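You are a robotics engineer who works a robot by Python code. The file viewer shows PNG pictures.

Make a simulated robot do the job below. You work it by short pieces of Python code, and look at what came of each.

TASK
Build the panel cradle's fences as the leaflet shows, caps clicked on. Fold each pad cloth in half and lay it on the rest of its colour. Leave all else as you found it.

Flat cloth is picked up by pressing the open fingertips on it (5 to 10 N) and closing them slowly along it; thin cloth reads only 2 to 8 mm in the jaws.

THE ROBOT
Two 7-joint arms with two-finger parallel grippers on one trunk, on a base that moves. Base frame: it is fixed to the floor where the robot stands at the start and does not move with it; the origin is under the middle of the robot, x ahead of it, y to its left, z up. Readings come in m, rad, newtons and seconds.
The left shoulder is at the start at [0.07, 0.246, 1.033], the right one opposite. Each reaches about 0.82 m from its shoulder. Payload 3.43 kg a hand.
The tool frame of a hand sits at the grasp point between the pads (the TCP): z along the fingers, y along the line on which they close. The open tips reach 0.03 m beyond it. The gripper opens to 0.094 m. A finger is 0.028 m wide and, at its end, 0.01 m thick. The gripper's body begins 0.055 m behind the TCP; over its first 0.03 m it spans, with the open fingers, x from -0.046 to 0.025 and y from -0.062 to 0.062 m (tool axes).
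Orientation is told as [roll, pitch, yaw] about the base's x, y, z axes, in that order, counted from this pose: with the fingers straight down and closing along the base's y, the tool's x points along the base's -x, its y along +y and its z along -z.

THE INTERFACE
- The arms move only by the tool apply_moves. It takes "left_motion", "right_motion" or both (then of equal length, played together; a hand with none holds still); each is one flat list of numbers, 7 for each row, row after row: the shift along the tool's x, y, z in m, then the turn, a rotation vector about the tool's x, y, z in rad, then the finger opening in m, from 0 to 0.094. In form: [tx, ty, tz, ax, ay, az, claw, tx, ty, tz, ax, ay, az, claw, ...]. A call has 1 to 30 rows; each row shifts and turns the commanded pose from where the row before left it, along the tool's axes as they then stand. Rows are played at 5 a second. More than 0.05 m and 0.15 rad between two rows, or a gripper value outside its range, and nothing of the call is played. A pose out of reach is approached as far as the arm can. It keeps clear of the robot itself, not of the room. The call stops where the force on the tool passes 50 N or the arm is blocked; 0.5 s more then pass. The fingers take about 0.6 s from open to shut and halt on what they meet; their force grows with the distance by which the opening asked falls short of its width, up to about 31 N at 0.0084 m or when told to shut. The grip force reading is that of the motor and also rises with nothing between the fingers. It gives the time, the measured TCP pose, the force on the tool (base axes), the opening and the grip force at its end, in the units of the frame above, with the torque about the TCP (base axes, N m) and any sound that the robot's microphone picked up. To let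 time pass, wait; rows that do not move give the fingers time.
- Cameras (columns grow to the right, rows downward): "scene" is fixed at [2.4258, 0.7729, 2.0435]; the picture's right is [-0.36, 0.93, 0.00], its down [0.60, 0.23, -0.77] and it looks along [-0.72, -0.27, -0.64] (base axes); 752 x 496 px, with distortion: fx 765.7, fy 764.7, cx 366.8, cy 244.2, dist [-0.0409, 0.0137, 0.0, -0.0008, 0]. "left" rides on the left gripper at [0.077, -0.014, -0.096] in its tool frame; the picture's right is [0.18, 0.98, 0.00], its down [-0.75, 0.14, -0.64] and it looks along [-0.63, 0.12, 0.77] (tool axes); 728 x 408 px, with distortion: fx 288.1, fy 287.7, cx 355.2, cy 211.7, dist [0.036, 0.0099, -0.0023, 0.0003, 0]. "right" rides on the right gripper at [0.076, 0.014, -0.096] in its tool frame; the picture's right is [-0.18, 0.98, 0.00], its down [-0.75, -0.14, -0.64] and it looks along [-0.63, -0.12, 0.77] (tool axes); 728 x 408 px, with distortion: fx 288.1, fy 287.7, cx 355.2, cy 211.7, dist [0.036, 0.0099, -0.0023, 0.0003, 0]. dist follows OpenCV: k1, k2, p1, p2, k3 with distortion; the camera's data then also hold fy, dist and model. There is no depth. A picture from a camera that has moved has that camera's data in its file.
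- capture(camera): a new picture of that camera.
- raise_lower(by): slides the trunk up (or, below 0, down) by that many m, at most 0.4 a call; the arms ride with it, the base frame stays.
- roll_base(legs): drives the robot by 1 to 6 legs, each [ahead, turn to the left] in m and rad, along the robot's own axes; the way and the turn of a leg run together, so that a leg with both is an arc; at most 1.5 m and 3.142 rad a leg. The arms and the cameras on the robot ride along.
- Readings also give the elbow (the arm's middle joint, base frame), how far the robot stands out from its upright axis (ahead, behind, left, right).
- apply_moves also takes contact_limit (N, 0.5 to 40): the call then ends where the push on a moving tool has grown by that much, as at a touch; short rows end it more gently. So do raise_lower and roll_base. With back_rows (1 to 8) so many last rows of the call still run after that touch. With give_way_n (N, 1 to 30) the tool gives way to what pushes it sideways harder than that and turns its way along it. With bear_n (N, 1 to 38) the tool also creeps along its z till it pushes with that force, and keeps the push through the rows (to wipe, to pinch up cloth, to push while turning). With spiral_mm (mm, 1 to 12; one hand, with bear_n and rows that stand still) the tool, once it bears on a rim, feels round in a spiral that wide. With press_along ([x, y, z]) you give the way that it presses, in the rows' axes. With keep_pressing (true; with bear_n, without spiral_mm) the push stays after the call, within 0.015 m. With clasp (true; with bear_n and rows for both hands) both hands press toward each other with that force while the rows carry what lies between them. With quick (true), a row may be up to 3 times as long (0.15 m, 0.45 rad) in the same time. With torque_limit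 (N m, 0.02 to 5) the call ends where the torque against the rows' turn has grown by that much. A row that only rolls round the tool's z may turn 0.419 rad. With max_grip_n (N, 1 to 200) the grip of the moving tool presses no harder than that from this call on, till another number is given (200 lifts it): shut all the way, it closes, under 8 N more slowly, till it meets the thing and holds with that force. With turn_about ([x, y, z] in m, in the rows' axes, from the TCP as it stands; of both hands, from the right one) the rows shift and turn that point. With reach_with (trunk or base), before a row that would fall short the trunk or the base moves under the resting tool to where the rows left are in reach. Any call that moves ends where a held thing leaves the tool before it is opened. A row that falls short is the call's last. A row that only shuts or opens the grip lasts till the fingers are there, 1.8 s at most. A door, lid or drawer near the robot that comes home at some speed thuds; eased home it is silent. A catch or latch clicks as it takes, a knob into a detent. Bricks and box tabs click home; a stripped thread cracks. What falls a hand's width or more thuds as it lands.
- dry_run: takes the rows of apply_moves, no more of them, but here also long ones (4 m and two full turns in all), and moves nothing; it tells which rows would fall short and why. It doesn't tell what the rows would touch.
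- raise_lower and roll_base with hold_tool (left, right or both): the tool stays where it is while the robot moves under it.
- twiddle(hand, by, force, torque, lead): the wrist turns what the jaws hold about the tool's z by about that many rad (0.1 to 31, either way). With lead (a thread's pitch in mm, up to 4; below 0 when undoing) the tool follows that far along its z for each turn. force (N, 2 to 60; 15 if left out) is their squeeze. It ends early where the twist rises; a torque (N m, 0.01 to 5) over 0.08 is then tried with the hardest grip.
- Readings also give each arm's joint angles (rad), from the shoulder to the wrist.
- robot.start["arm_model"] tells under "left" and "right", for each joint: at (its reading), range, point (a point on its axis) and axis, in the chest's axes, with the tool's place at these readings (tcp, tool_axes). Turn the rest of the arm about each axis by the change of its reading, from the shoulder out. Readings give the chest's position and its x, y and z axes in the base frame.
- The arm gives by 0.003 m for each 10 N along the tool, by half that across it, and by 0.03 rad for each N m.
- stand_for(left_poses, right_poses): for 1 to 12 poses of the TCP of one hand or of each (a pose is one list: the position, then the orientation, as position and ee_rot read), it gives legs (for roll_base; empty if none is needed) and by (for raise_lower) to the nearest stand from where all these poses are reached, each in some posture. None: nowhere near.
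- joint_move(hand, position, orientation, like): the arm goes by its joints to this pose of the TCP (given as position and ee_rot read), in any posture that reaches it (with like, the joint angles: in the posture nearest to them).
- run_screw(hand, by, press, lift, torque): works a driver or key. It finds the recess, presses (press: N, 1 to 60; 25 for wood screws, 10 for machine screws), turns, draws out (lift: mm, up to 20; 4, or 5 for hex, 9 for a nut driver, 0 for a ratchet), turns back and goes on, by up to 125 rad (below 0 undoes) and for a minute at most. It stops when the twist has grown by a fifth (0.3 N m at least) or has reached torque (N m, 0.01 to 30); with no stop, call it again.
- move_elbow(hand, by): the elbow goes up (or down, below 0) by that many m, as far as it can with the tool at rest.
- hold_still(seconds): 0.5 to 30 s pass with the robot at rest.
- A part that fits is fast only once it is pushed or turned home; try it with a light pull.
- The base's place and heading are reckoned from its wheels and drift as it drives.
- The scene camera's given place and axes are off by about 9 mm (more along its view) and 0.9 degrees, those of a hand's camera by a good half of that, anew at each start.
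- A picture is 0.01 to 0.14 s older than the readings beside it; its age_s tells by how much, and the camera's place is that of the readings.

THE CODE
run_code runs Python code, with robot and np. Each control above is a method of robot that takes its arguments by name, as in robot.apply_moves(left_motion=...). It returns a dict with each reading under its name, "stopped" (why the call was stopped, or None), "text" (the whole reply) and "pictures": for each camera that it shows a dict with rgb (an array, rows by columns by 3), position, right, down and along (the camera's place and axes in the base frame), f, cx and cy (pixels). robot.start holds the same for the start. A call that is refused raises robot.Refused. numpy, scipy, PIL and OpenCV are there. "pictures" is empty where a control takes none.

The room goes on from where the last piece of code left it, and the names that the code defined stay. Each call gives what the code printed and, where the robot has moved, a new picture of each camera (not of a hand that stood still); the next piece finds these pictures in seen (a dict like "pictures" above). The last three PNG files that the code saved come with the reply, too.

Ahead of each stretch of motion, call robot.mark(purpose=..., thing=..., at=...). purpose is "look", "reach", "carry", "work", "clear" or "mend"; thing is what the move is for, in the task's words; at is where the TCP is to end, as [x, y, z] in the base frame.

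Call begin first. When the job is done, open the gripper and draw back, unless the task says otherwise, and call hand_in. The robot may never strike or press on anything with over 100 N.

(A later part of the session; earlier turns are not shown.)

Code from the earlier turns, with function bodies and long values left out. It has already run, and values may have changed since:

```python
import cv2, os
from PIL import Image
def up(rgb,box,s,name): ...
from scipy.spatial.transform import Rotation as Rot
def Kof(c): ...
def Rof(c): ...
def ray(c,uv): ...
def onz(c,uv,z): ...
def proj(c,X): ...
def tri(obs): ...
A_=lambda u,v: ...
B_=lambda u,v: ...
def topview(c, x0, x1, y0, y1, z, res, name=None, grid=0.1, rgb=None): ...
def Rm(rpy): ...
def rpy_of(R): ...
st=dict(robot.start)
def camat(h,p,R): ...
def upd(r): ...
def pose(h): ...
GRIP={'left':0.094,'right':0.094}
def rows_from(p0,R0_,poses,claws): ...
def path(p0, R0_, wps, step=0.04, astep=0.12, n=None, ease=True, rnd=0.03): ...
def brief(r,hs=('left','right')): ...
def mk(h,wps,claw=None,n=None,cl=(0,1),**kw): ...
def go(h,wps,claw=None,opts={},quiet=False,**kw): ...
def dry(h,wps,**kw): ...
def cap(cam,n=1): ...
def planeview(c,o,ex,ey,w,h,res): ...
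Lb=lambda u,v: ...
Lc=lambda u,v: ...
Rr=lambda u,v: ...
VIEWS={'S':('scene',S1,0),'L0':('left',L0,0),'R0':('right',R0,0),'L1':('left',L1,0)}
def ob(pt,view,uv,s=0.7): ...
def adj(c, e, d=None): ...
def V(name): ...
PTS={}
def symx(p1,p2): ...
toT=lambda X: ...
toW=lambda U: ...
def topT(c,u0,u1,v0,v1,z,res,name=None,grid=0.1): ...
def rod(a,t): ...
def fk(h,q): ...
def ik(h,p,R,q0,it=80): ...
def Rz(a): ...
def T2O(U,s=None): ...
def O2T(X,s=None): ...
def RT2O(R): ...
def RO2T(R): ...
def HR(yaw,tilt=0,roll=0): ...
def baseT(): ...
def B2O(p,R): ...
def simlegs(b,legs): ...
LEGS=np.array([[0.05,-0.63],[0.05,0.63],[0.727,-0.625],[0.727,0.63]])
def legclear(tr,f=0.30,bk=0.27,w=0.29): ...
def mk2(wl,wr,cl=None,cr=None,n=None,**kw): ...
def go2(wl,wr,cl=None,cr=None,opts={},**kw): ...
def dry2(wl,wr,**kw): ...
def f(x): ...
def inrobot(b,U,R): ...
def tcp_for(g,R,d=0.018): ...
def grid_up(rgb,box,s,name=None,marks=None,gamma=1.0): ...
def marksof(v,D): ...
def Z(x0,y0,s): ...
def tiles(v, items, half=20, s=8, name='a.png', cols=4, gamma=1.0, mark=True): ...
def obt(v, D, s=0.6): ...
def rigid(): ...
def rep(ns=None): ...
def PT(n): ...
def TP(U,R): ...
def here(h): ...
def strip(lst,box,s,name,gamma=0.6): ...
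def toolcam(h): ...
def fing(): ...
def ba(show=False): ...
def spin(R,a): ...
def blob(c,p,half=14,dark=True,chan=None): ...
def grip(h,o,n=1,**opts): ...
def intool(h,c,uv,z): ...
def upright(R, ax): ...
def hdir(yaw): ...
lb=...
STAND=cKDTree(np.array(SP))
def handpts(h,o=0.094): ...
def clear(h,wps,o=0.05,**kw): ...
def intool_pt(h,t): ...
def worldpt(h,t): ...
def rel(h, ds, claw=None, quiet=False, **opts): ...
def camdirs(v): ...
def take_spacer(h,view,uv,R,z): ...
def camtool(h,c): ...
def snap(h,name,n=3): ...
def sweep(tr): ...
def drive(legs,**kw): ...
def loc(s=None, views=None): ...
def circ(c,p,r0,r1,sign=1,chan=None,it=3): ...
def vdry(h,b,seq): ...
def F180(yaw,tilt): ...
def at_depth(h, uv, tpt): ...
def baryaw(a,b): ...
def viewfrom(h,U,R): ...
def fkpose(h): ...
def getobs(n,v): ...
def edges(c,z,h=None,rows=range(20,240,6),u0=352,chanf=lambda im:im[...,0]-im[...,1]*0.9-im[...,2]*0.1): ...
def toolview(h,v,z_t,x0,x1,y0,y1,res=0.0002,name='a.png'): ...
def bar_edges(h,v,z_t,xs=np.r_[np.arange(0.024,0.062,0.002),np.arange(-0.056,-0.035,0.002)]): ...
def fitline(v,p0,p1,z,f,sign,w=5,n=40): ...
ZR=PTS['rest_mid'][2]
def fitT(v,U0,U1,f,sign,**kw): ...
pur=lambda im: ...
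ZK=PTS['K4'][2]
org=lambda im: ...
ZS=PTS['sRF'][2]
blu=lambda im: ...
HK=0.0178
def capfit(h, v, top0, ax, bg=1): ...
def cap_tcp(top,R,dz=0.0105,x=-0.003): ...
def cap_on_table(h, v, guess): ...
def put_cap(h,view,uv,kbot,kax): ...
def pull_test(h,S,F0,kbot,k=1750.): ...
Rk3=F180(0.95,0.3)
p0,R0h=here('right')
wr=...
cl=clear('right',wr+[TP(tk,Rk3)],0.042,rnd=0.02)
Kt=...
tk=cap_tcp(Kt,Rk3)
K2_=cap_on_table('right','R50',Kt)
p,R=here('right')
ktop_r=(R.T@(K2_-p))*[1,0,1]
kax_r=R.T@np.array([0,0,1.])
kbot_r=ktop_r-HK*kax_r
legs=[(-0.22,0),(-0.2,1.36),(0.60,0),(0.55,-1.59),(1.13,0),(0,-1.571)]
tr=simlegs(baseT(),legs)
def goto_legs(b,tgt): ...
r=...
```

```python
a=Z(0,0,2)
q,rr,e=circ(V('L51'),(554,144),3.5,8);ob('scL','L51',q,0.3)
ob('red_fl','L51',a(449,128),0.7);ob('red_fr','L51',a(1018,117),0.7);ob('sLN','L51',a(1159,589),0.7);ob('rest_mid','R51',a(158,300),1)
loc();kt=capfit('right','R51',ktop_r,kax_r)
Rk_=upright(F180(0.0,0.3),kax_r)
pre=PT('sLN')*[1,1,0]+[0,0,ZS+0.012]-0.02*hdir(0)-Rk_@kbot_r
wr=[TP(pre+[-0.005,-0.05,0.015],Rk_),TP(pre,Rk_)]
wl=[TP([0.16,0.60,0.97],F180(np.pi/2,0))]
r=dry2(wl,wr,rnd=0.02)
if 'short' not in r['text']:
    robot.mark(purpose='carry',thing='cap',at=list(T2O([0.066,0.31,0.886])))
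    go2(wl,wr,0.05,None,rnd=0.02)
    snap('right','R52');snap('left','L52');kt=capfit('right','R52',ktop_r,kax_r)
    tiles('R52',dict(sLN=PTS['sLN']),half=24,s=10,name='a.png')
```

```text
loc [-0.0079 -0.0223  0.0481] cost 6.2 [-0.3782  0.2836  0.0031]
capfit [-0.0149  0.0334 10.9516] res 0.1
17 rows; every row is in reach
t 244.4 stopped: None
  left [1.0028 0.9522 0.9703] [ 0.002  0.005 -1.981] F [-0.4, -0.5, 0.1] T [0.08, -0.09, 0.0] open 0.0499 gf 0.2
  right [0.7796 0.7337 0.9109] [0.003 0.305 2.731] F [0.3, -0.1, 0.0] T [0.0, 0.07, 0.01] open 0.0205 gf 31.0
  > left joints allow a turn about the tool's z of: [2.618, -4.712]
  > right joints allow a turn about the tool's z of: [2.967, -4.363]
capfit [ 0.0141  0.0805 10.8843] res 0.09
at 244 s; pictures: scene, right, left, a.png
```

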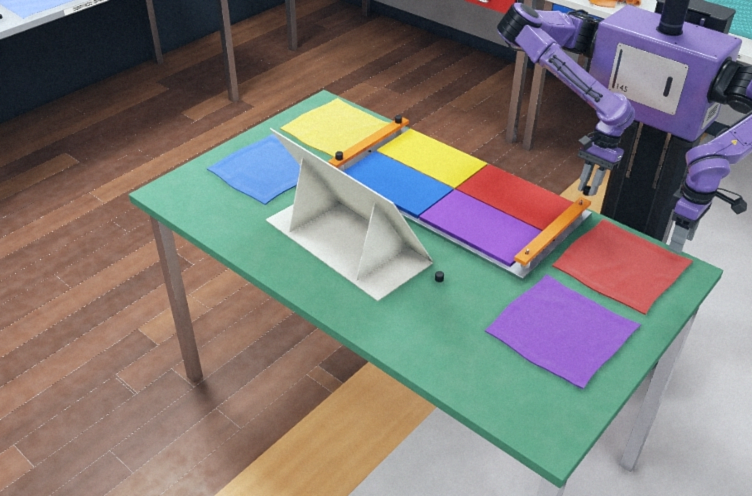

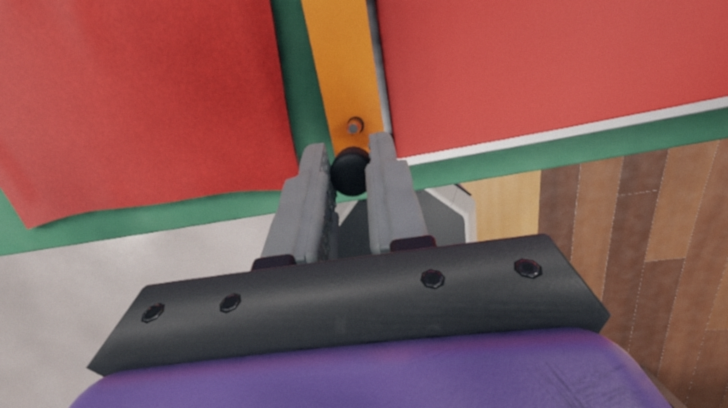

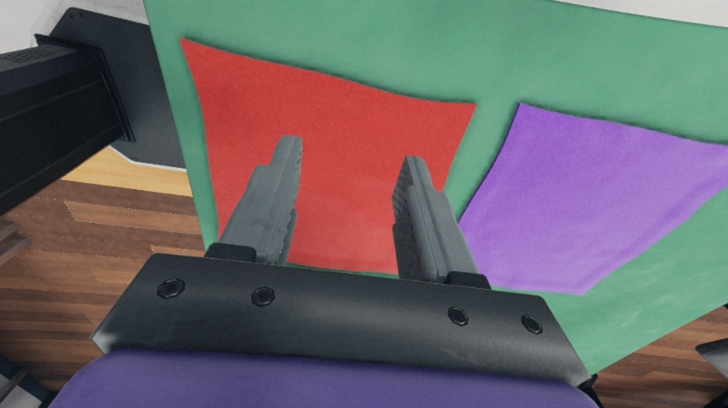

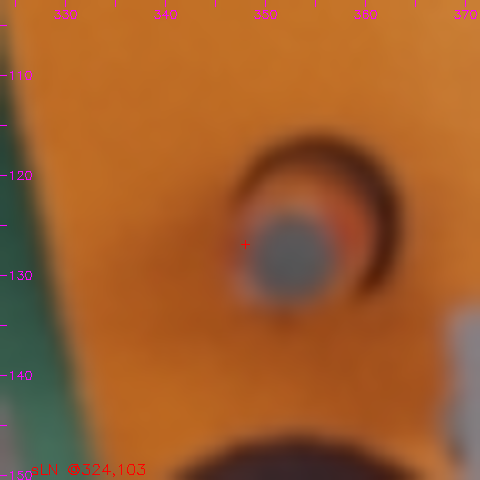

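```python
S,F0,okk=put_cap('right','R52',(352.6,128.2),kbot_r,kax_r)
if okk: pull_test('right',S,F0,kbot_r)
```

```text
stud [0.066  0.3076 0.8625] err [0.0001 0.0002 0.0038]
t 247.1 stopped: None
  right [0.7956 0.7241 0.8887] [0.005 0.305 2.733] F [0.3, 0.3, 0.6] T [0.04, 0.19, 0.03] open 0.0205 gf 31.1
  > right joints allow a turn about the tool's z of: [3.142, -4.363]
[-0.     -0.     -0.0105] [-0.4 -0.1  0.3]
t 249.5 stopped: stopped in row 8 (right hand): the force on the tool changed by as much as was asked; the commanded pose now lies on the row's line, as far along as the tool got
  right [0.795  0.7243 0.8844] [-0.002  0.318  2.73 ] F [-1.2, 0.9, 1.7] T [-0.06, 0.18, 0.01] open 0.0205 gf 30.9
  > right joints allow a turn about the tool's z of: [3.316, -4.363]
  > heard: snap
  > stopped in row 8 (right hand): the force on the tool changed by as much as was asked; the commanded pose now lies on the row's line, as far along as the tool got
[-0.0002  0.0002 -0.0147] [-1.9  0.5  1.4]
t 251.0 stopped: None
  right [0.7952 0.7243 0.8845] [0.003 0.304 2.733] F [0.3, 3.2, -6.4] T [0.1, 0.17, 0.03] open 0.0205 gf 31.2
  > right joints allow a turn about the tool's z of: [3.142, -4.363]
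pull [-0.0005  0.0001 -0.0147] [-0.4  2.8 -6.7]
at 251 s; pictures: scene, right
```

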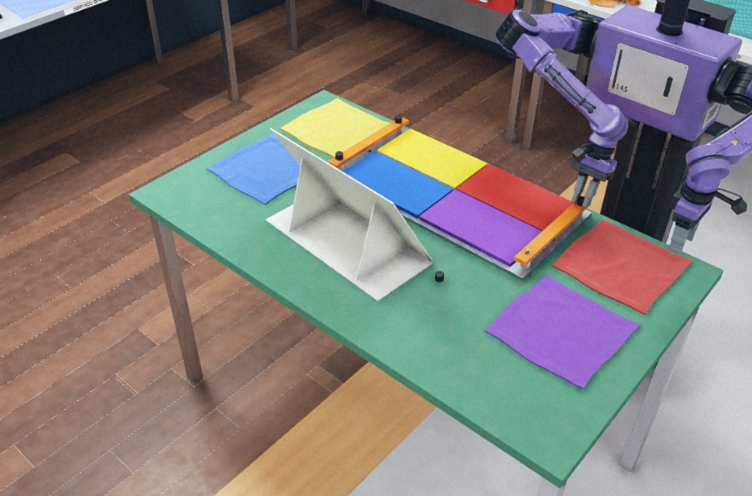

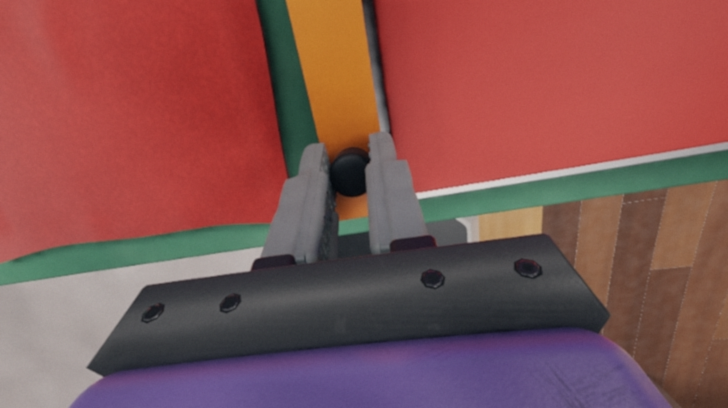

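```python
robot.mark(purpose='clear',thing='cap',at=list(T2O(here('right')[0]+[0,0,0.06])))
rel('right',[[0,0,0]],claw=0.042,quiet=True)
rel('right',[[0,0,0.025],[0,0,0.04]])
K1=np.r_[PT('K1')[:2],ZK];print(K1)
H=handpts('right',0.04)
for tl_ in(0.3,0.45,0.6,0.75):
    row=[]
    for y in np.arange(-1.2,0.81,0.2):
        R=F180(y,tl_);t=cap_tcp(K1,R);row.append(min((STAND.query(t+[0,0,dz]+H[:,:3]@R.T)[0]-H[:,3]).min() for dz in(0,0.04)))
    print(tl_,np.round(row,3))
```

```text
t 253.4 stopped: None
  right [0.7957 0.724  0.9527] [0.    0.304 2.73 ] F [1.0, 0.5, 0.5] T [-0.01, 0.16, 0.01] open 0.0424 gf 0.1
  > right joints allow a turn about the tool's z of: [2.967, -4.189]
[0.4935 0.1754 0.8149]
0.3 [0.013 0.007 0.002 0.001 0.003 0.008 0.007 0.005 0.001 0.001 0.001]
0.45 [0.023 0.021 0.017 0.016 0.019 0.02  0.017 0.007 0.003 0.004 0.002]
0.6 [0.024 0.022 0.018 0.016 0.018 0.02  0.017 0.014 0.005 0.002 0.002]
0.75 [ 0.025  0.022  0.019  0.017  0.018  0.02   0.016  0.013  0.011  0.001 -0.   ]
at 253 s; pictures: scene, right
```

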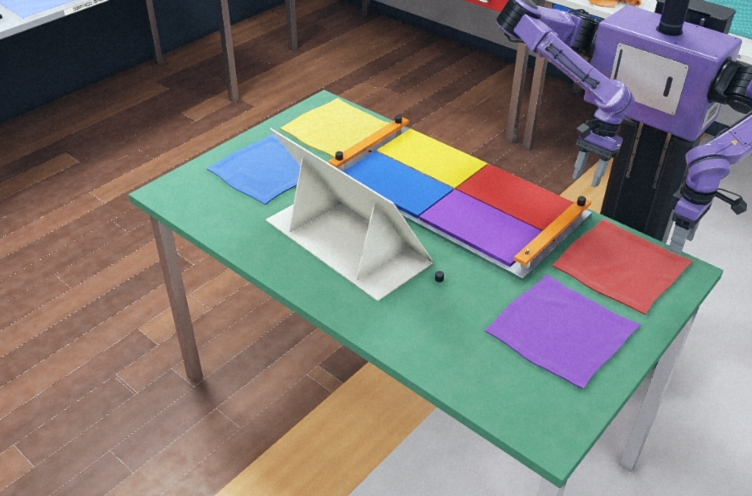

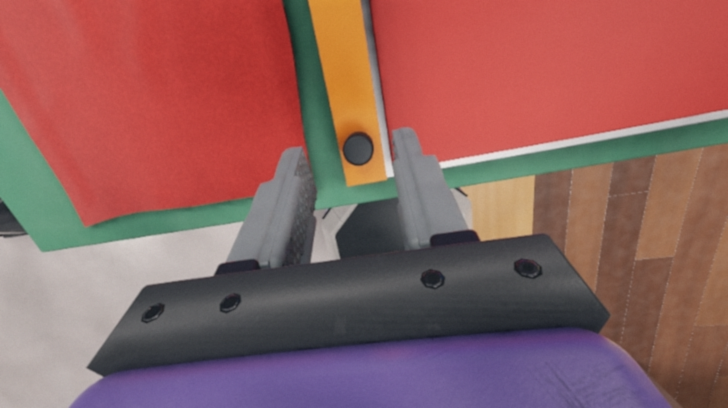

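```python
Rk1=F180(-0.25,0.55);t=cap_tcp(K1,Rk1,0.0095,-0.006)
print(np.round(STAND.query(t+H[:,:3]@Rk1.T)[0]-H[:,3],3))
robot.mark(purpose='reach',thing='cap',at=list(T2O(t)))
lg=[(0.245,0.09)];tr=simlegs(baseT(),lg);print(tr[-1]);sweep(tr)
r=drive(lg)
snap('right','R53',3);snap('left','L53',3)
a=grid_up(VIEWS['L53'][1]['rgb'],(0,0,728,408),2,'a.png',marksof('L53',PTS));a=grid_up(VIEWS['R53'][1]['rgb'],(0,0,728,408),2,'b.png',marksof('R53',PTS))
```

```text
[0.088 0.086 0.094 0.028 0.023 0.047 0.09  0.084 0.088 0.036 0.02  0.034 0.136 0.151 0.165 0.089 0.111 0.13  0.071 0.097 0.119 0.123 0.135 0.147 0.071 0.09
 0.108 0.049 0.075 0.096 0.117 0.127 0.138 0.062 0.079 0.097 0.037 0.063 0.084 0.033 0.088 0.104]
[-0.1336  0.2954  0.0931]
stand clearance 0.262 extent [-0.208  -0.0799] [0.444  0.8028] lowest 0.9178848484411491
t 255.6 stopped: None
stand 11 [-0.1312  0.2956  0.1021] [0.6151, 0.7884, 1.1149]
at 256 s; pictures: scene, right, left, a.png, b.png
```

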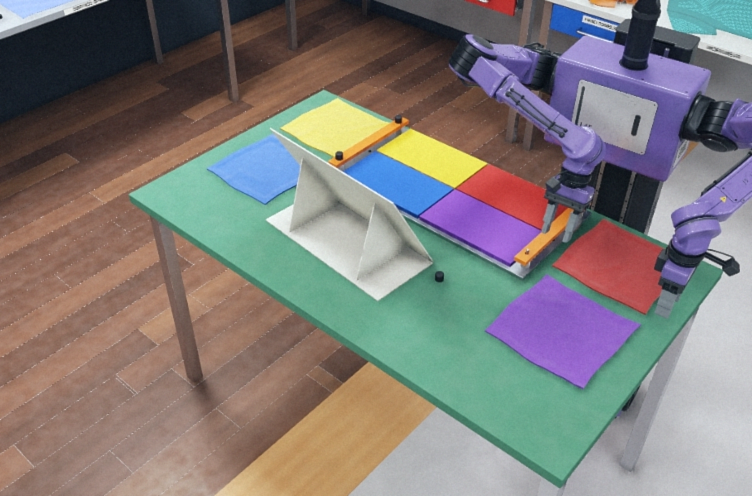

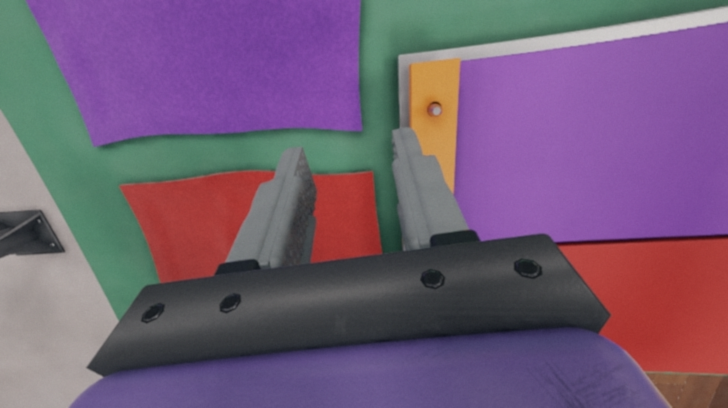

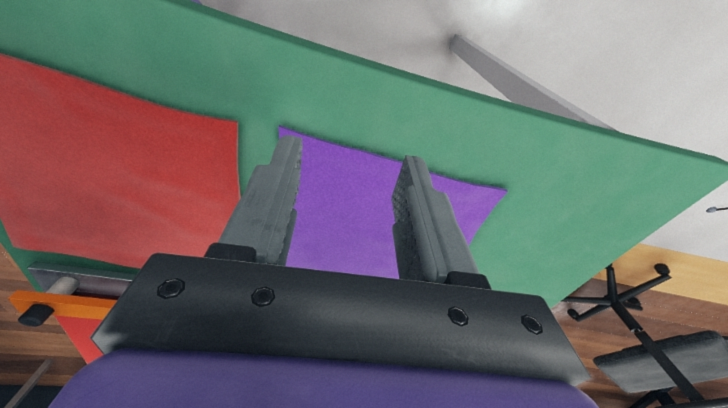

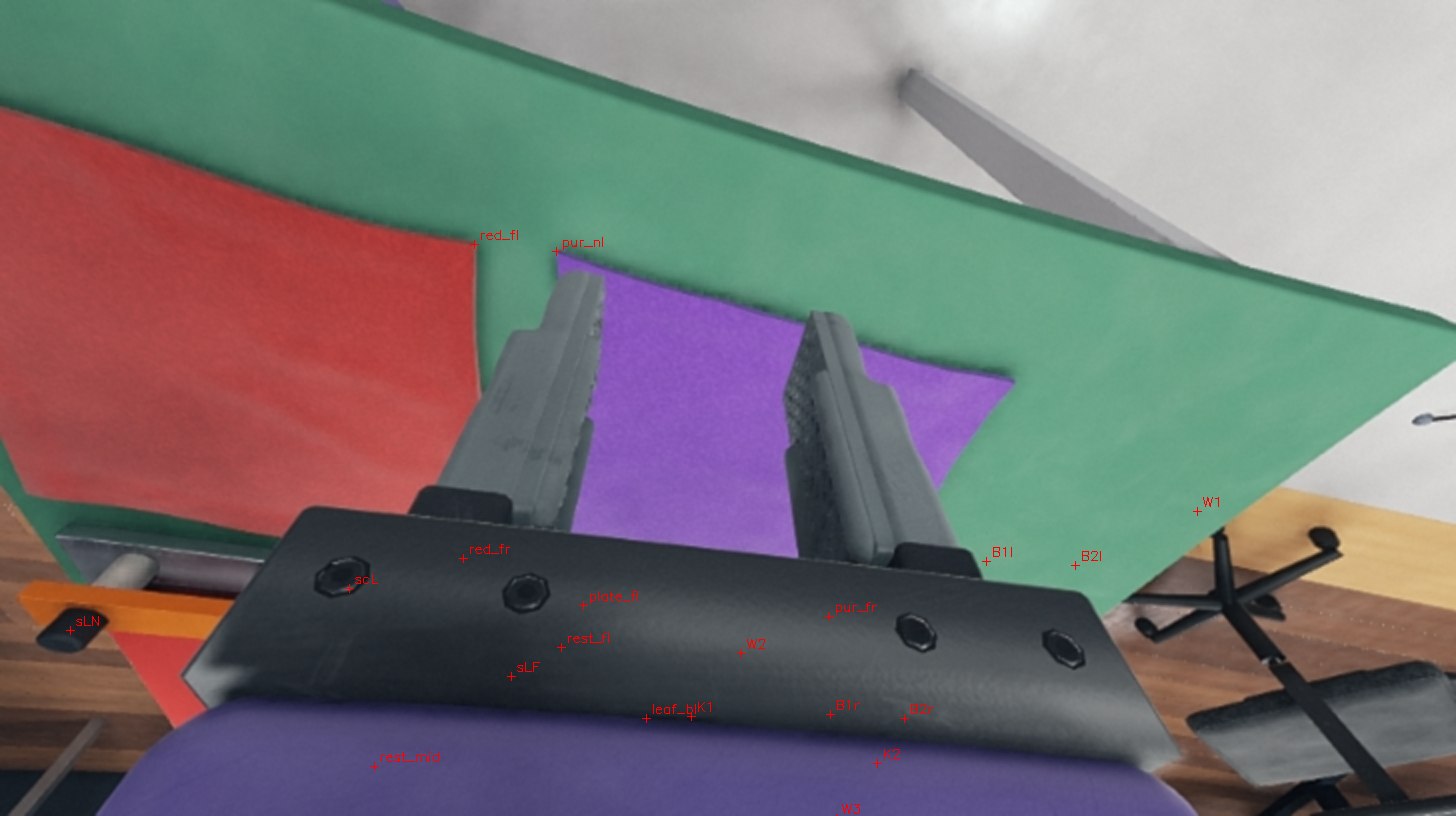

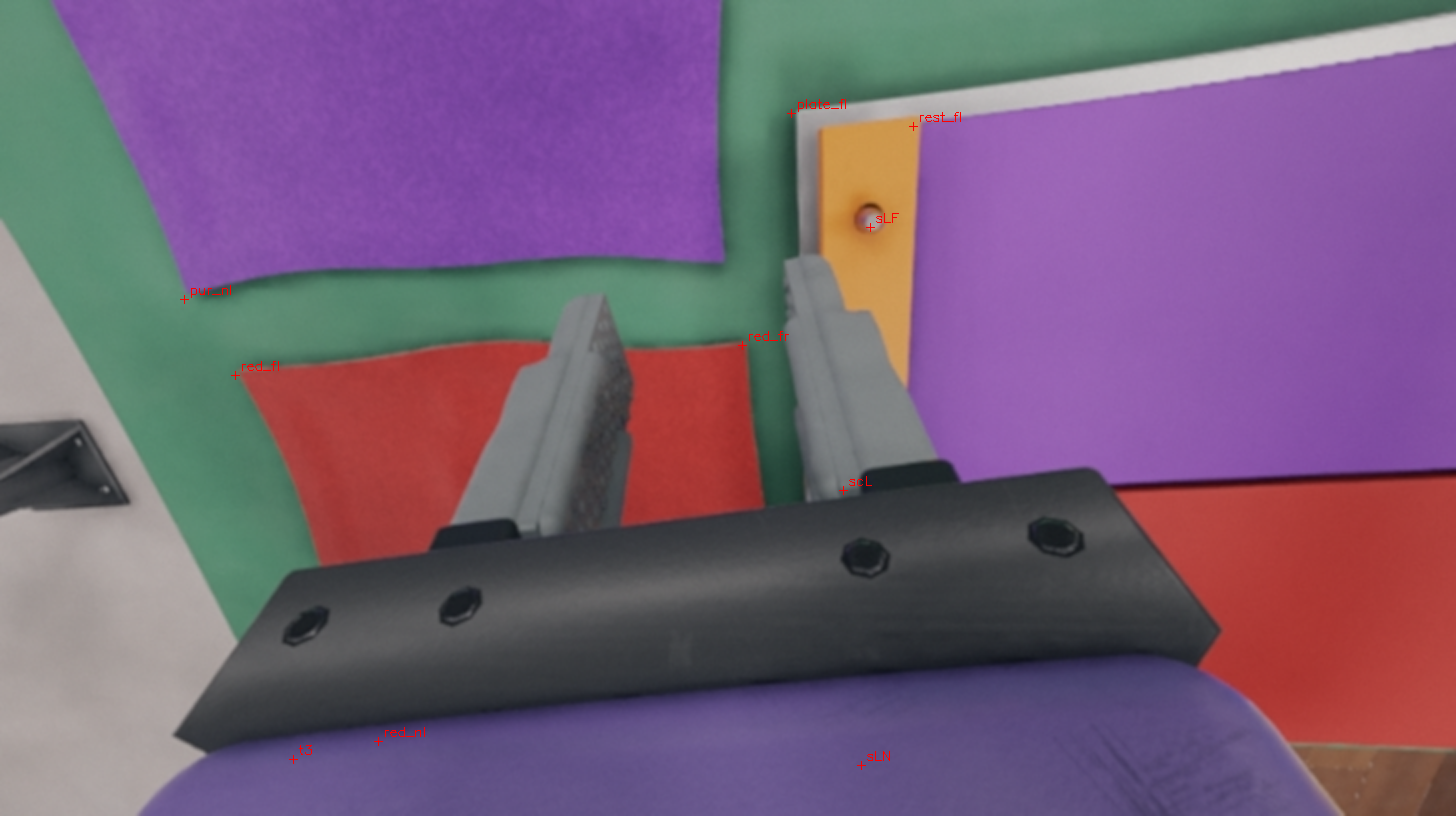

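```python
a=Z(0,0,2)
for n,p in dict(sLF=(872,222),red_fl=(242,370),red_fr=(746,342),pur_nl=(191,294),plate_fl=(797,112)).items():ob(n,'R53',a(*p),0.7)
for n,p in dict(red_fl=(476,244),pur_nl=(558,253)).items():ob(n,'L53',a(*p),0.7)
loc()
tk=cap_tcp(K1,Rk1,0.0095,-0.006)
wr=[TP([0.40,0.23,0.925],F180(-0.15,0.48)),TP(tk+[-0.018,0.006,0.04],Rk1)]
cl=clear('right',wr+[TP(tk,Rk1)],0.036,step=0.03);print(cl);r=dry('right',wr+[TP(tk,Rk1)],step=0.03)
if 'short' not in r['text']:
    go('right',wr,0.036,step=0.03);print(O2T(st['right_elbow']))
    snap('right','R54');Kt=cap_on_table('right','R54',K1)
    a=grid_up(VIEWS['R54'][1]['rgb'],(0,0,728,408),2,'a.png',marksof('R54',{k:toW(v) for k,v in lb.items()}))
```

```text
loc [-0.0078 -0.0209  0.0487] cost 13.1 [-0.1321  0.297   0.1027]
[0.259, 0.231, 0.203, 0.175, 0.148, 0.121, 0.094, 0.067, 0.042, 0.025, 0.023, 0.022]
12 rows; every row is in reach
t 258.2 stopped: None
  right [1.117  0.4483 0.8743] [0.    0.551 2.482] F [0.3, 0.8, 0.8] T [-0.04, 0.1, 0.0] open 0.0364 gf 0.1
  > right joints allow a turn about the tool's z of: [2.793, -4.712]
[ 0.2214 -0.0523  1.188 ]
cap [0.4941 0.1768 0.8149] r 0.01096 res 0.08
at 258 s; pictures: scene, right, a.png
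```

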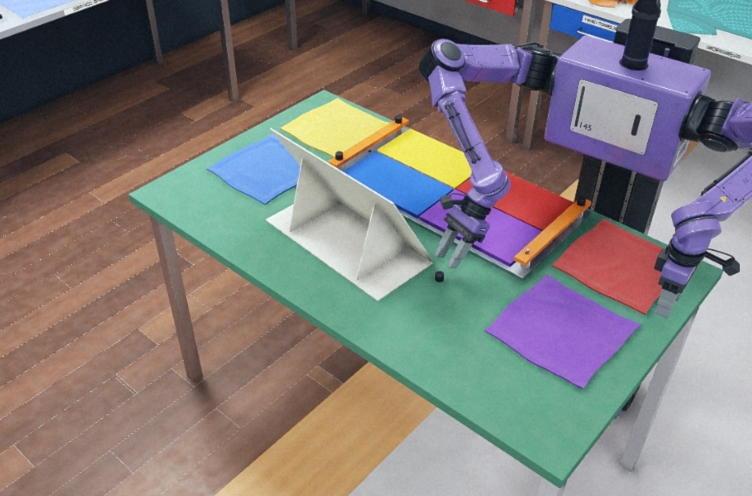

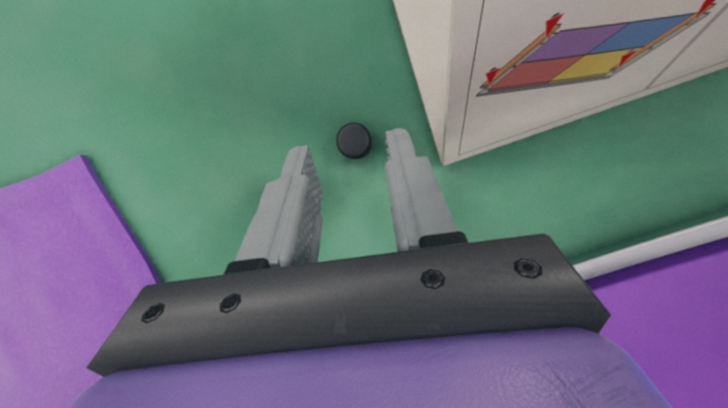

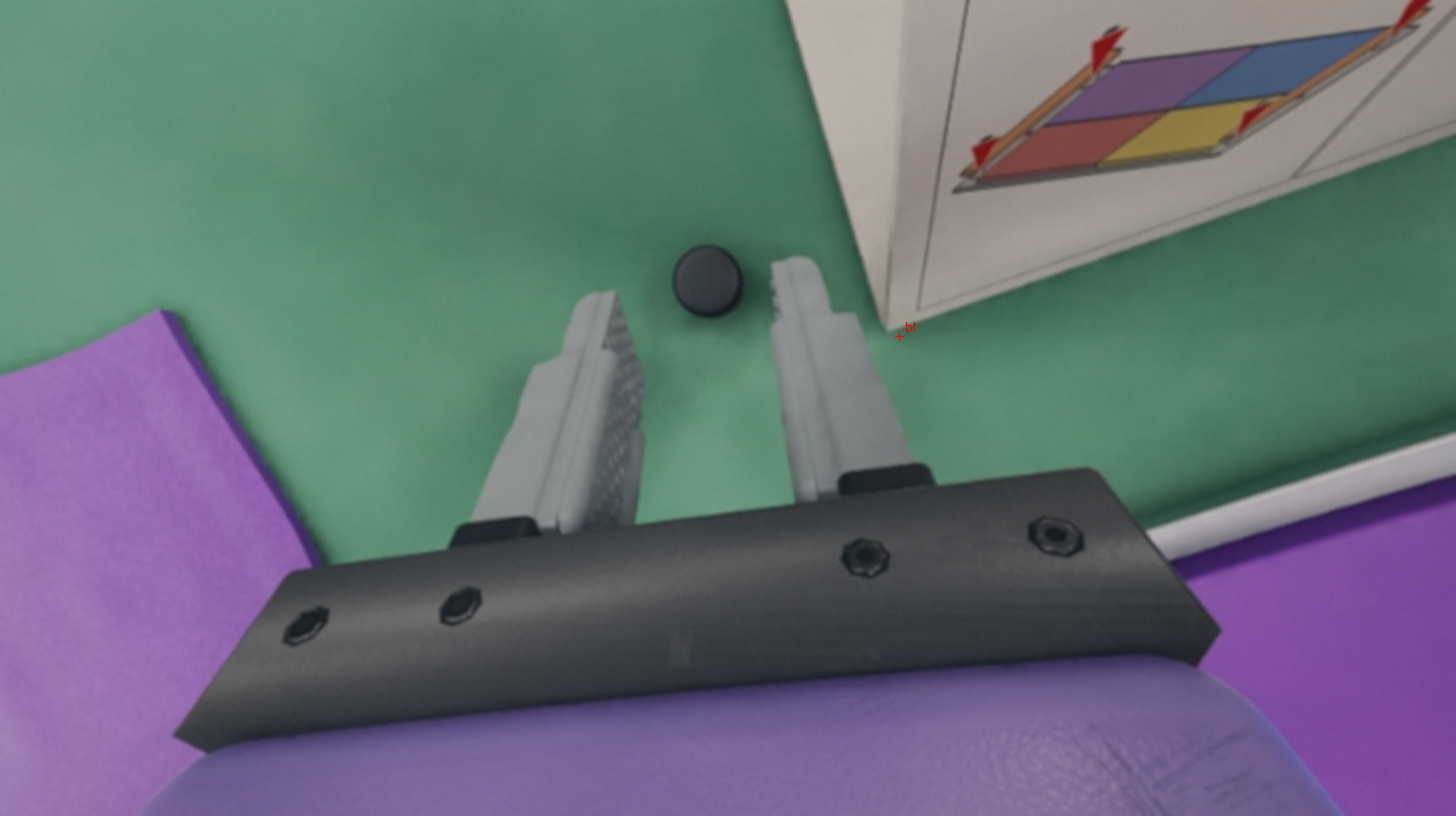

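```python
tk=cap_tcp(Kt,Rk1,0.0095,-0.006)
go('right',[TP(tk+[-0.003,0.001,0.018],Rk1),TP(tk,Rk1)],0.036,step=0.018,rnd=0.008,quiet=True);print(here('right')[0]-tk,st['right_ft_force'])
snap('right','R55',2);K2_=cap_on_table('right','R55',Kt)
grip('right',0.0)
p,R=here('right');ktop_r=(R.T@(K2_-p))*[1,0,1];kax_r=R.T@np.array([0,0,1.]);kbot_r=ktop_r-HK*kax_r;print(ktop_r,kax_r)
if 0.019<st['right_opening']<0.022:
    Rk_=upright(F180(-0.1,0.55),kax_r)
    pre=PT('sLF')*[1,1,0]+[0,0,ZS+0.012]-0.023*hdir(-0.1)-Rk_@kbot_r
    wr=[TP(p+[-0.015,0.008,0.045],R),TP([0.38,0.25,0.925],Rk_),TP(pre,Rk_)]
    r=dry('right',wr+[TP(pre+[0.023,0,-0.03],Rk_)],rnd=0.02)
    if 'short' not in r['text']:
        robot.mark(purpose='carry',thing='cap',at=list(T2O(pre+[0.023,0,-0.026])))
        go('right',wr,rnd=0.02,step=0.035)
        snap('right','R56');kt=capfit('right','R56',ktop_r,kax_r)
        tiles('R56',dict(sLF=PTS['sLF']),half=24,s=10,name='a.png')
```

```text
[ 0.0007 -0.      0.0004] [0.9, 0.3, 1.3]
cap [0.4941 0.1771 0.8149] r 0.01099 res 0.19
t 260.1 stopped: None
  right [1.1339 0.4358 0.8344] [0.    0.551 2.48 ] F [0.8, 0.2, 1.5] T [0.03, 0.19, 0.02] open 0.0208 gf 30.7
  > right joints allow a turn about the tool's z of: [2.793, -4.712]
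[-0.0019  0.      0.0218] [ 0.5235  0.     -0.852 ]
9 rows; every row is in reach
t 262.4 stopped: None
  right [1.0106 0.6337 0.9117] [-0.002  0.55   2.635] F [1.2, 0.6, 0.5] T [-0.04, 0.2, -0.03] open 0.0208 gf 30.8
  > right joints allow a turn about the tool's z of: [2.793, -4.887]
capfit [ 0.0991  0.1316 10.8416] res 0.05
at 262 s; pictures: scene, right, a.png
```

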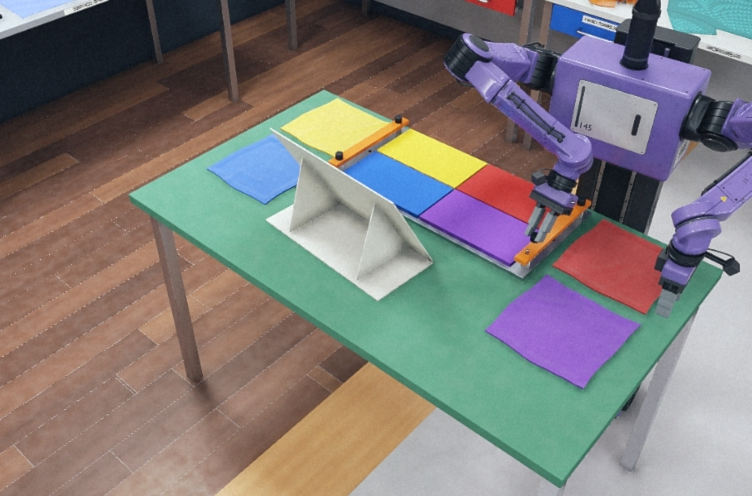

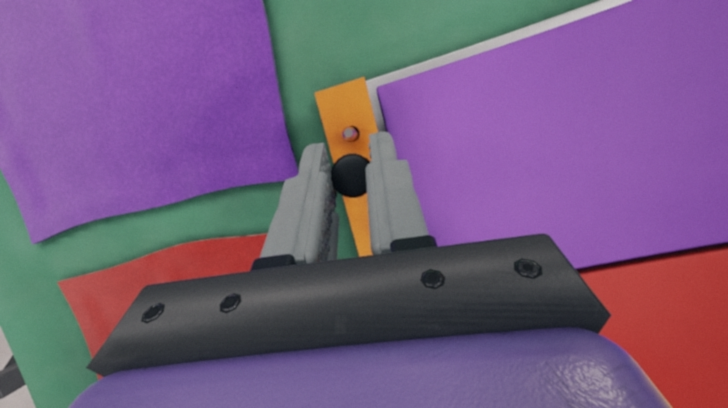

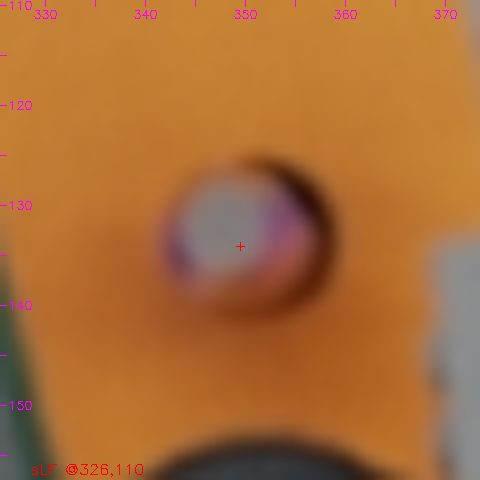

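```python
S,F0,okk=put_cap('right','R56',(348.0,132.3),kbot_r,kax_r)
if okk: pull_test('right',S,F0,kbot_r)
```

```text
stud [0.3272 0.3101 0.8625] err [ 0.0004 -0.0002  0.0044]
t 265.2 stopped: None
  right [1.033  0.6231 0.8882] [-0.004  0.55   2.635] F [0.6, 0.8, 1.1] T [-0.06, 0.17, 0.0] open 0.0208 gf 30.9
  > right joints allow a turn about the tool's z of: [3.316, -4.887]
[ 0.      0.0003 -0.0116] [0.5 0.1 0. ]
t 267.5 stopped: stopped in row 8 (right hand): the force on the tool changed by as much as was asked; the commanded pose now lies on the row's line, as far along as the tool got
  right [1.0328 0.6234 0.8854] [0.    0.564 2.635] F [-0.3, 0.2, 0.9] T [-0.1, 0.2, 0.03] open 0.0205 gf 30.3
  > right joints allow a turn about the tool's z of: [3.142, -4.887]
  > heard: snap
  > stopped in row 8 (right hand): the force on the tool changed by as much as was asked; the commanded pose now lies on the row's line, as far along as the tool got
[ 0.0002  0.0003 -0.0143] [-0.4 -0.5 -0.2]
t 268.9 stopped: None
  right [1.0331 0.6233 0.8856] [0.005 0.55  2.639] F [-0.2, 1.8, -5.1] T [-0.08, 0.22, 0.02] open 0.0205 gf 31.0
  > right joints allow a turn about the tool's z of: [3.316, -4.887]
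pull [ 0.      0.0002 -0.0142] [-0.3  1.1 -6.2]
at 269 s; pictures: scene, right
```

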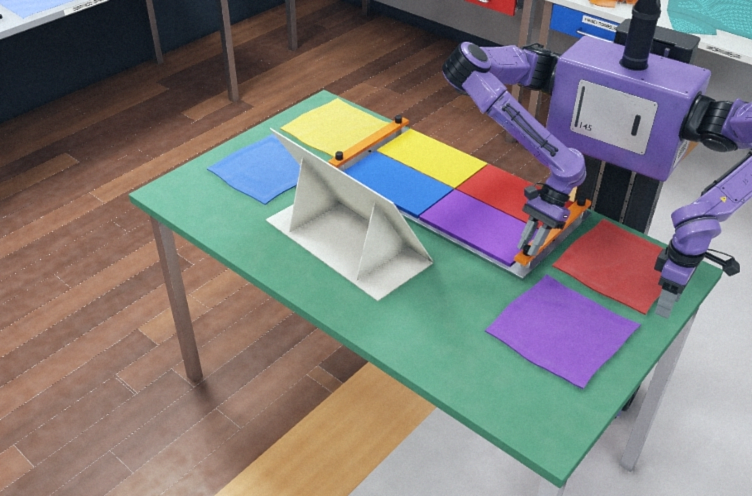

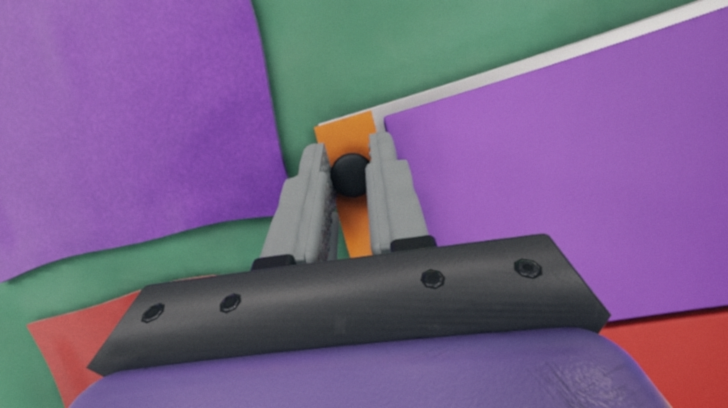

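```python
robot.mark(purpose='clear',thing='cap',at=list(T2O(here('right')[0]+[0,0,0.05])))
rel('right',[[0,0,0]],claw=0.042,quiet=True)
ZC=0.8032
Sc=V('S')
cl_px=dict(purple=[B_(748,499),B_(1126,699),B_(892,952),B_(501,722)],red=[B_(977,279),B_(1333,442),B_(1143,653),B_(771,461)],
 yellow=[A_(873,112),A_(1103,219),A_(868,348),A_(643,233)],blue=[A_(610,259),None,A_(582,534),A_(349,397)])
CL={}
for n,ps in cl_px.items():
    CL[n]=[toT(onz(Sc,p,ZC)) if p else None for p in ps]
CL['blue'][1]=toT(onz(V('R38'),(278,131),ZC));CL['blue'][0]=toT(onz(V('R38'),(606,90),ZC))
for n in CL: CL[n]=np.array(CL[n]);print(n,CL[n][:,:2].round(4).tolist(),CL[n].mean(0))
im=topT(Sc,0,0.62,-0.66,0.66,ZC,0.001,None,0.1)
for n in CL: cv2.polylines(im,[np.c_[(0.66-CL[n][:,1])*1000,(0.62-CL[n][:,0])*1000].astype('i4')],True,(0,0,0),1)
Image.fromarray(im).save('a.png')
for n,p in dict(pfl=B_(603,455),rnl=B_(864,217),rnr=B_(511,57),ynr=A_(1160,237),mid=B_(378,155)).items():print(n,toT(onz(Sc,p,ZR)))
def RL(roll): return Rot.from_rotvec([0,roll,0]).as_matrix()@F180(np.pi/2,0)   # roll>0: wrist ahead (+u) of the tips
def RR(roll): return Rot.from_rotvec([0,roll,0]).as_matrix()@F180(-np.pi/2,0)
print(RL(0.3)[:,2])
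def tipT(tip,R): return TP(np.array(tip,float)-0.03*R[:,2],R)
def pair(u,v,z,roll,s=0.085,yaw=0):
    d=Rz(yaw)@np.array([0,s,0]);c=np.array([u,v,z])
    return tipT(c+d,Rz(yaw)@RL(roll)),tipT(c-d,Rz(yaw)@RR(roll))
c=CL['purple'].mean(0)
seq=[pair(c[0],c[1],0.86,0),pair(c[0],c[1],0.80,0),pair(c[0],c[1],1.01,0),pair(0.3,0.3,1.01,0.2),pair(0.17,0.145,0.98,0.45),pair(0.25,0.145,0.90,0.45),pair(0.335,0.145,0.835,0.4)]
wl=[s[0] for s in seq];wr=[s[1] for s in seq]
pr,Rr_=here('right')
def dryseq(wl,wr):
    r=robot.dry_run(left_motion=rows_from(*pose('left'),wl,[0.04]*len(wl)),right_motion=rows_from(*pose('right'),wr,[0.04]*len(wr)));print(r['text']);return r
r=dryseq([pose('left')]+wl,[TP(pr+[0,0,0.05],Rr_)]+wr)
```

```text
purple [[0.3107, 0.3636], [0.3146, 0.6129], [0.5637, 0.6027], [0.5622, 0.3561]] [0.4378 0.4838 0.8032]
red [[0.0238, 0.3654], [0.0242, 0.6113], [0.2742, 0.6038], [0.2714, 0.3562]] [0.1484 0.4842 0.8032]
yellow [[0.0177, -0.5968], [0.0218, -0.3499], [0.2733, -0.3644], [0.2714, -0.6027]] [ 0.146  -0.4785  0.8032]
blue [[0.3084, -0.6007], [0.3155, -0.3495], [0.5648, -0.3563], [0.5638, -0.6007]] [ 0.4381 -0.4768  0.8032]
pfl [0.3568 0.2865 0.8245]
rnl [0.0408 0.2864 0.8245]
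rnr [0.0405 0.0035 0.8245]
ynr [ 0.0405 -0.2793  0.8245]
mid [0.1984 0.0025 0.8245]
[-0.2955  0.     -0.9553]
every row is in reach
at 270 s; pictures: scene, right, a.png
```

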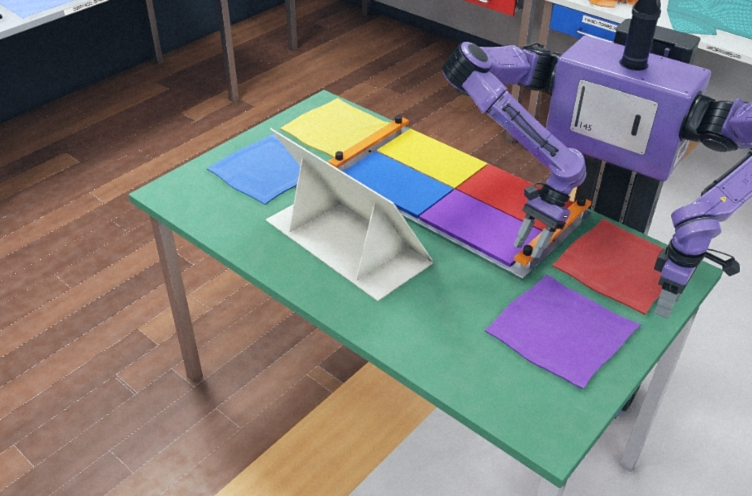

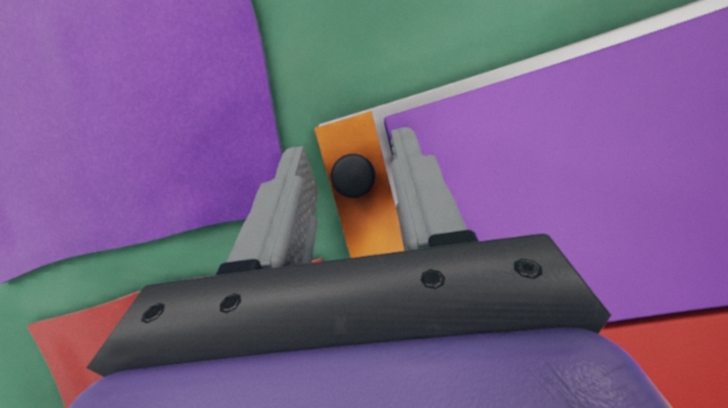

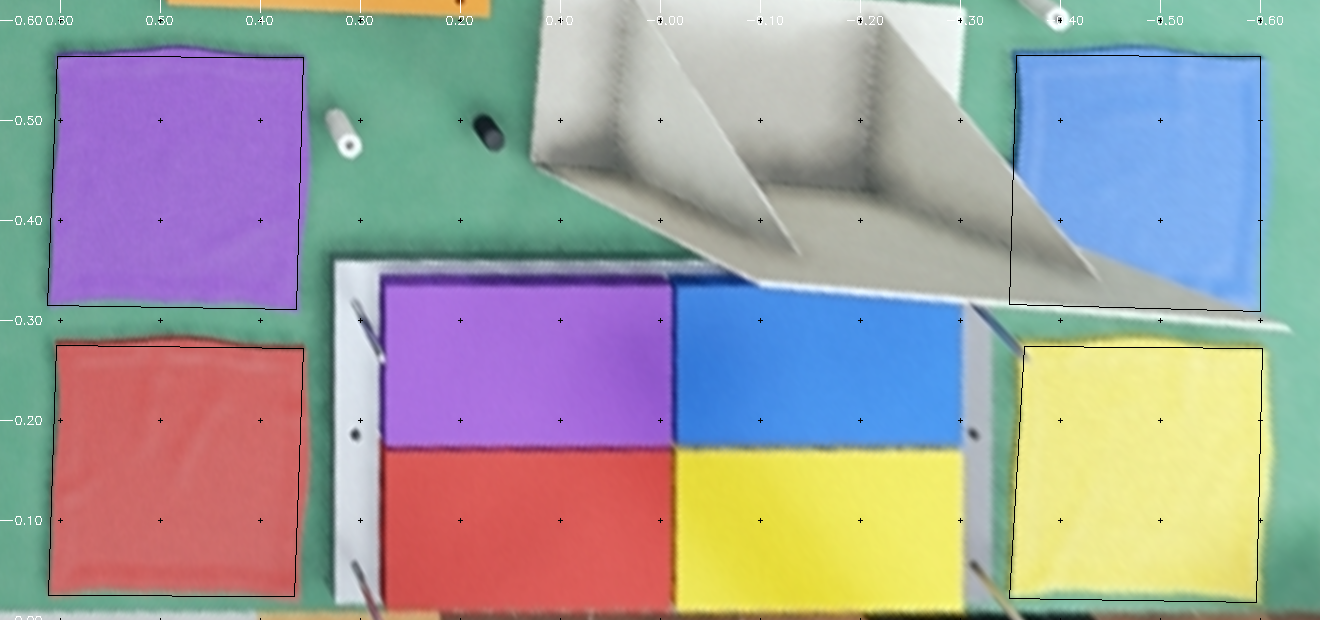

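```python
cu,cv=0.440,0.483
a_,b_=pair(cu,cv,0.835,0,yaw=-0.01)
pr,Rr_=here('right')
wr=[TP(pr+[0,0,0.04],Rr_),TP([0.41,0.38,0.925],F180(-1.1,0.15)),b_]
wl=[TP([0.42,0.62,0.93],RL(0)),a_]
r=dry2(wl,wr,rnd=0.02)
if 'short' not in r['text']:
    robot.mark(purpose='reach',thing='purple pad cloth',at=list(T2O([cu,cv,0.83])))
    go2(wl,wr,0.05,0.05,rnd=0.02)
    snap('left','L57');snap('right','R57')
    a=topT(V('L57'),0.28,0.6,0.33,0.66,ZC,0.0005,None,0.05);b=topT(V('R57'),0.28,0.6,0.33,0.66,ZC,0.0005,None,0.05);Image.fromarray(np.hstack([a,b])).save('a.png')
```

```text
16 rows; every row is in reach
t 274.0 stopped: None
  left [1.2487 0.8094 0.8655] [-0.002 -0.002 -1.986] F [-0.6, 0.1, 0.3] T [0.0, -0.08, 0.0] open 0.0499 gf 0.1
  right [1.1782 0.6535 0.8681] [ 0.    -0.005  1.15 ] F [0.7, 0.2, 0.3] T [-0.02, 0.1, 0.0] open 0.0497 gf 0.1
  > left joints allow a turn about the tool's z of: [2.443, -4.538]
  > right joints allow a turn about the tool's z of: [0.873, -5.061]
at 274 s; pictures: scene, right, left, a.png
```

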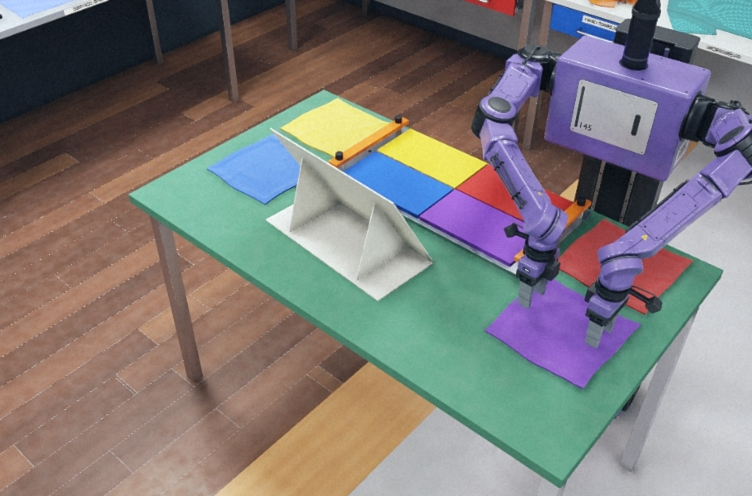

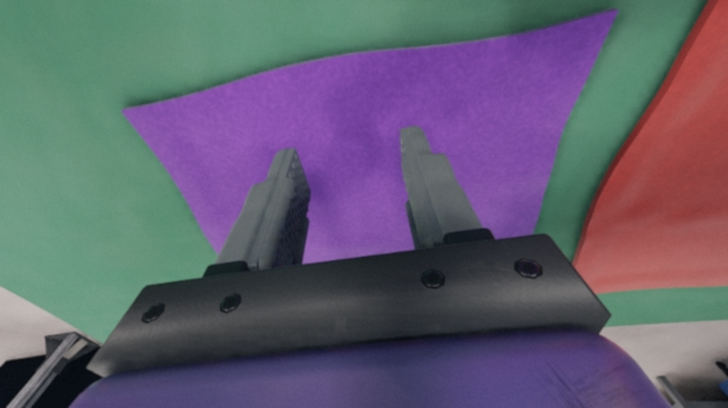

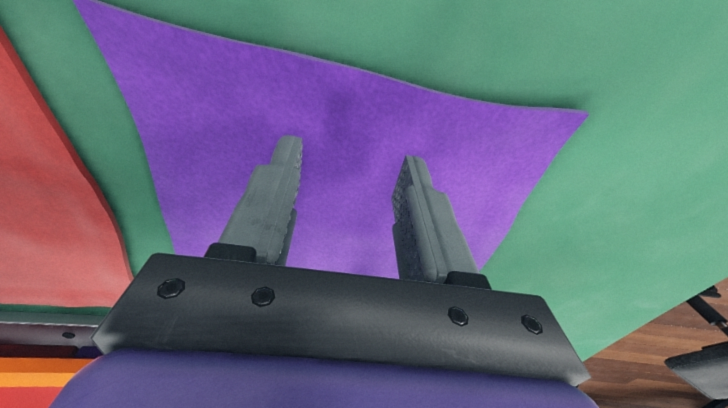

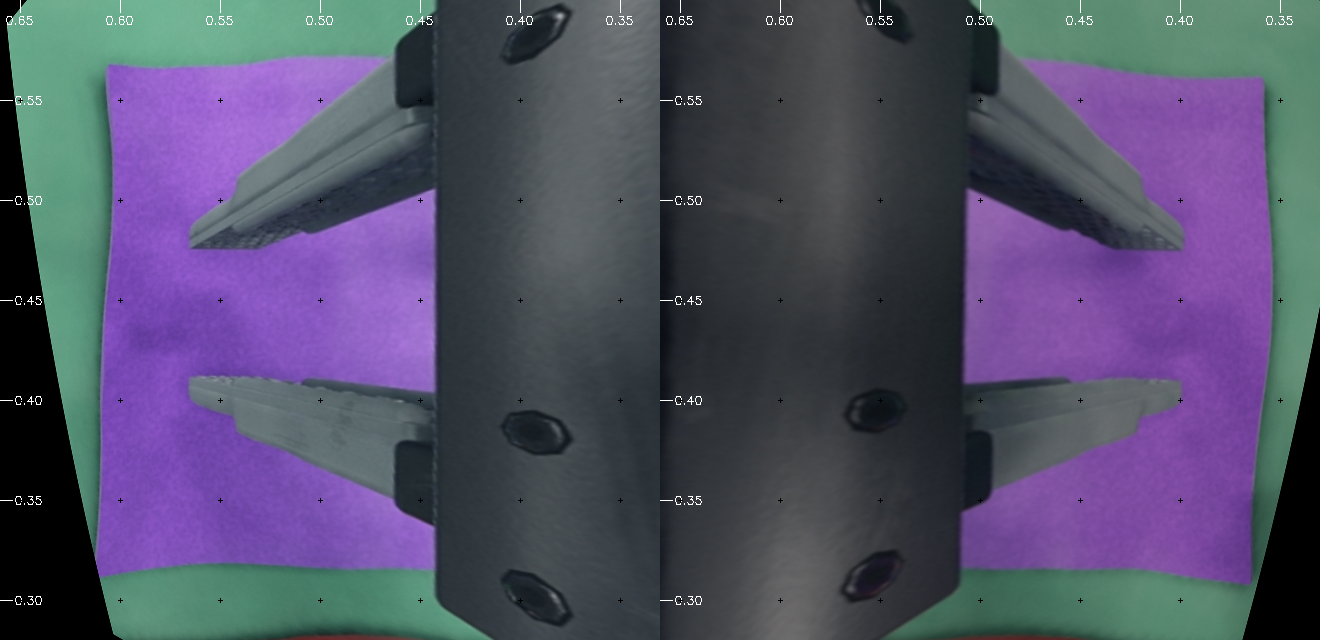

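```python
def pinch(tl,tr_,o=0.05,F=7):
    go2([tipT([tl[0],tl[1],0.8045],RO2T(pose('left')[1]))],[tipT([tr_[0],tr_[1],0.8045],RO2T(pose('right')[1]))],step=0.016)
    F0={h:np.array(st[h+'_ft_force']) for h in('left','right')}
    cs=[o]*3+list(np.arange(o-0.005,0.011,-0.005))+[0.008,0.0,0.0]
    rows=[]
    for c in cs: rows+=[0,0,0,0,0,0,float(c)]
    robot.mark(purpose='work',thing=THING[0],at=list(T2O([(tl[0]+tr_[0])/2,(tl[1]+tr_[1])/2,0.83])))
    r=upd(robot.apply_moves(left_motion=rows,right_motion=rows,bear_n=F));GRIP['left']=GRIP['right']=0.0;brief(r)
    for h in('left','right'):print(h,here(h)[0],np.array(st[h+'_ft_force'])-F0[h])
    return r
THING=['purple pad cloth']
r=pinch([0.442,0.568],[0.4375,0.398])
Sx=cap('scene',3);grid_up(Sx['rgb'],(460,240,680,400),5,'b.png');
```

```text
t 275.4 stopped: None
  left [1.2493 0.809  0.8352] [ 0.    -0.002 -1.993] F [0.1, -0.5, 1.7] T [0.04, -0.01, 0.01] open 0.0499 gf 0.1
  right [1.1779 0.6555 0.8348] [ 0.    -0.005  1.15 ] F [1.3, 0.0, 0.9] T [-0.03, 0.14, 0.02] open 0.0497 gf 0.0
  > left joints allow a turn about the tool's z of: [2.443, -4.538]
  > right joints allow a turn about the tool's z of: [0.873, -5.061]
t 278.5 stopped: None
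  left [1.2475 0.8091 0.8346] [ 0.003  0.    -1.99 ] F [-3.0, 1.4, 7.2] T [0.03, 0.0, 0.01] open 0.0052 gf 21.2
  right [1.1763 0.6563 0.8339] [-0.003 -0.009  1.148] F [0.0, 0.1, 5.9] T [-0.04, 0.18, 0.05] open 0.0068 gf 20.9
  > left joints allow a turn about the tool's z of: [2.443, -4.538]
  > right joints allow a turn about the tool's z of: [0.873, -5.061]
left [0.4402 0.5672 0.8346] [-3.1  1.9  5.5]
right [0.4357 0.3987 0.8339] [-1.3  0.1  5. ]
at 278 s; pictures: scene, right, left, b.png
```

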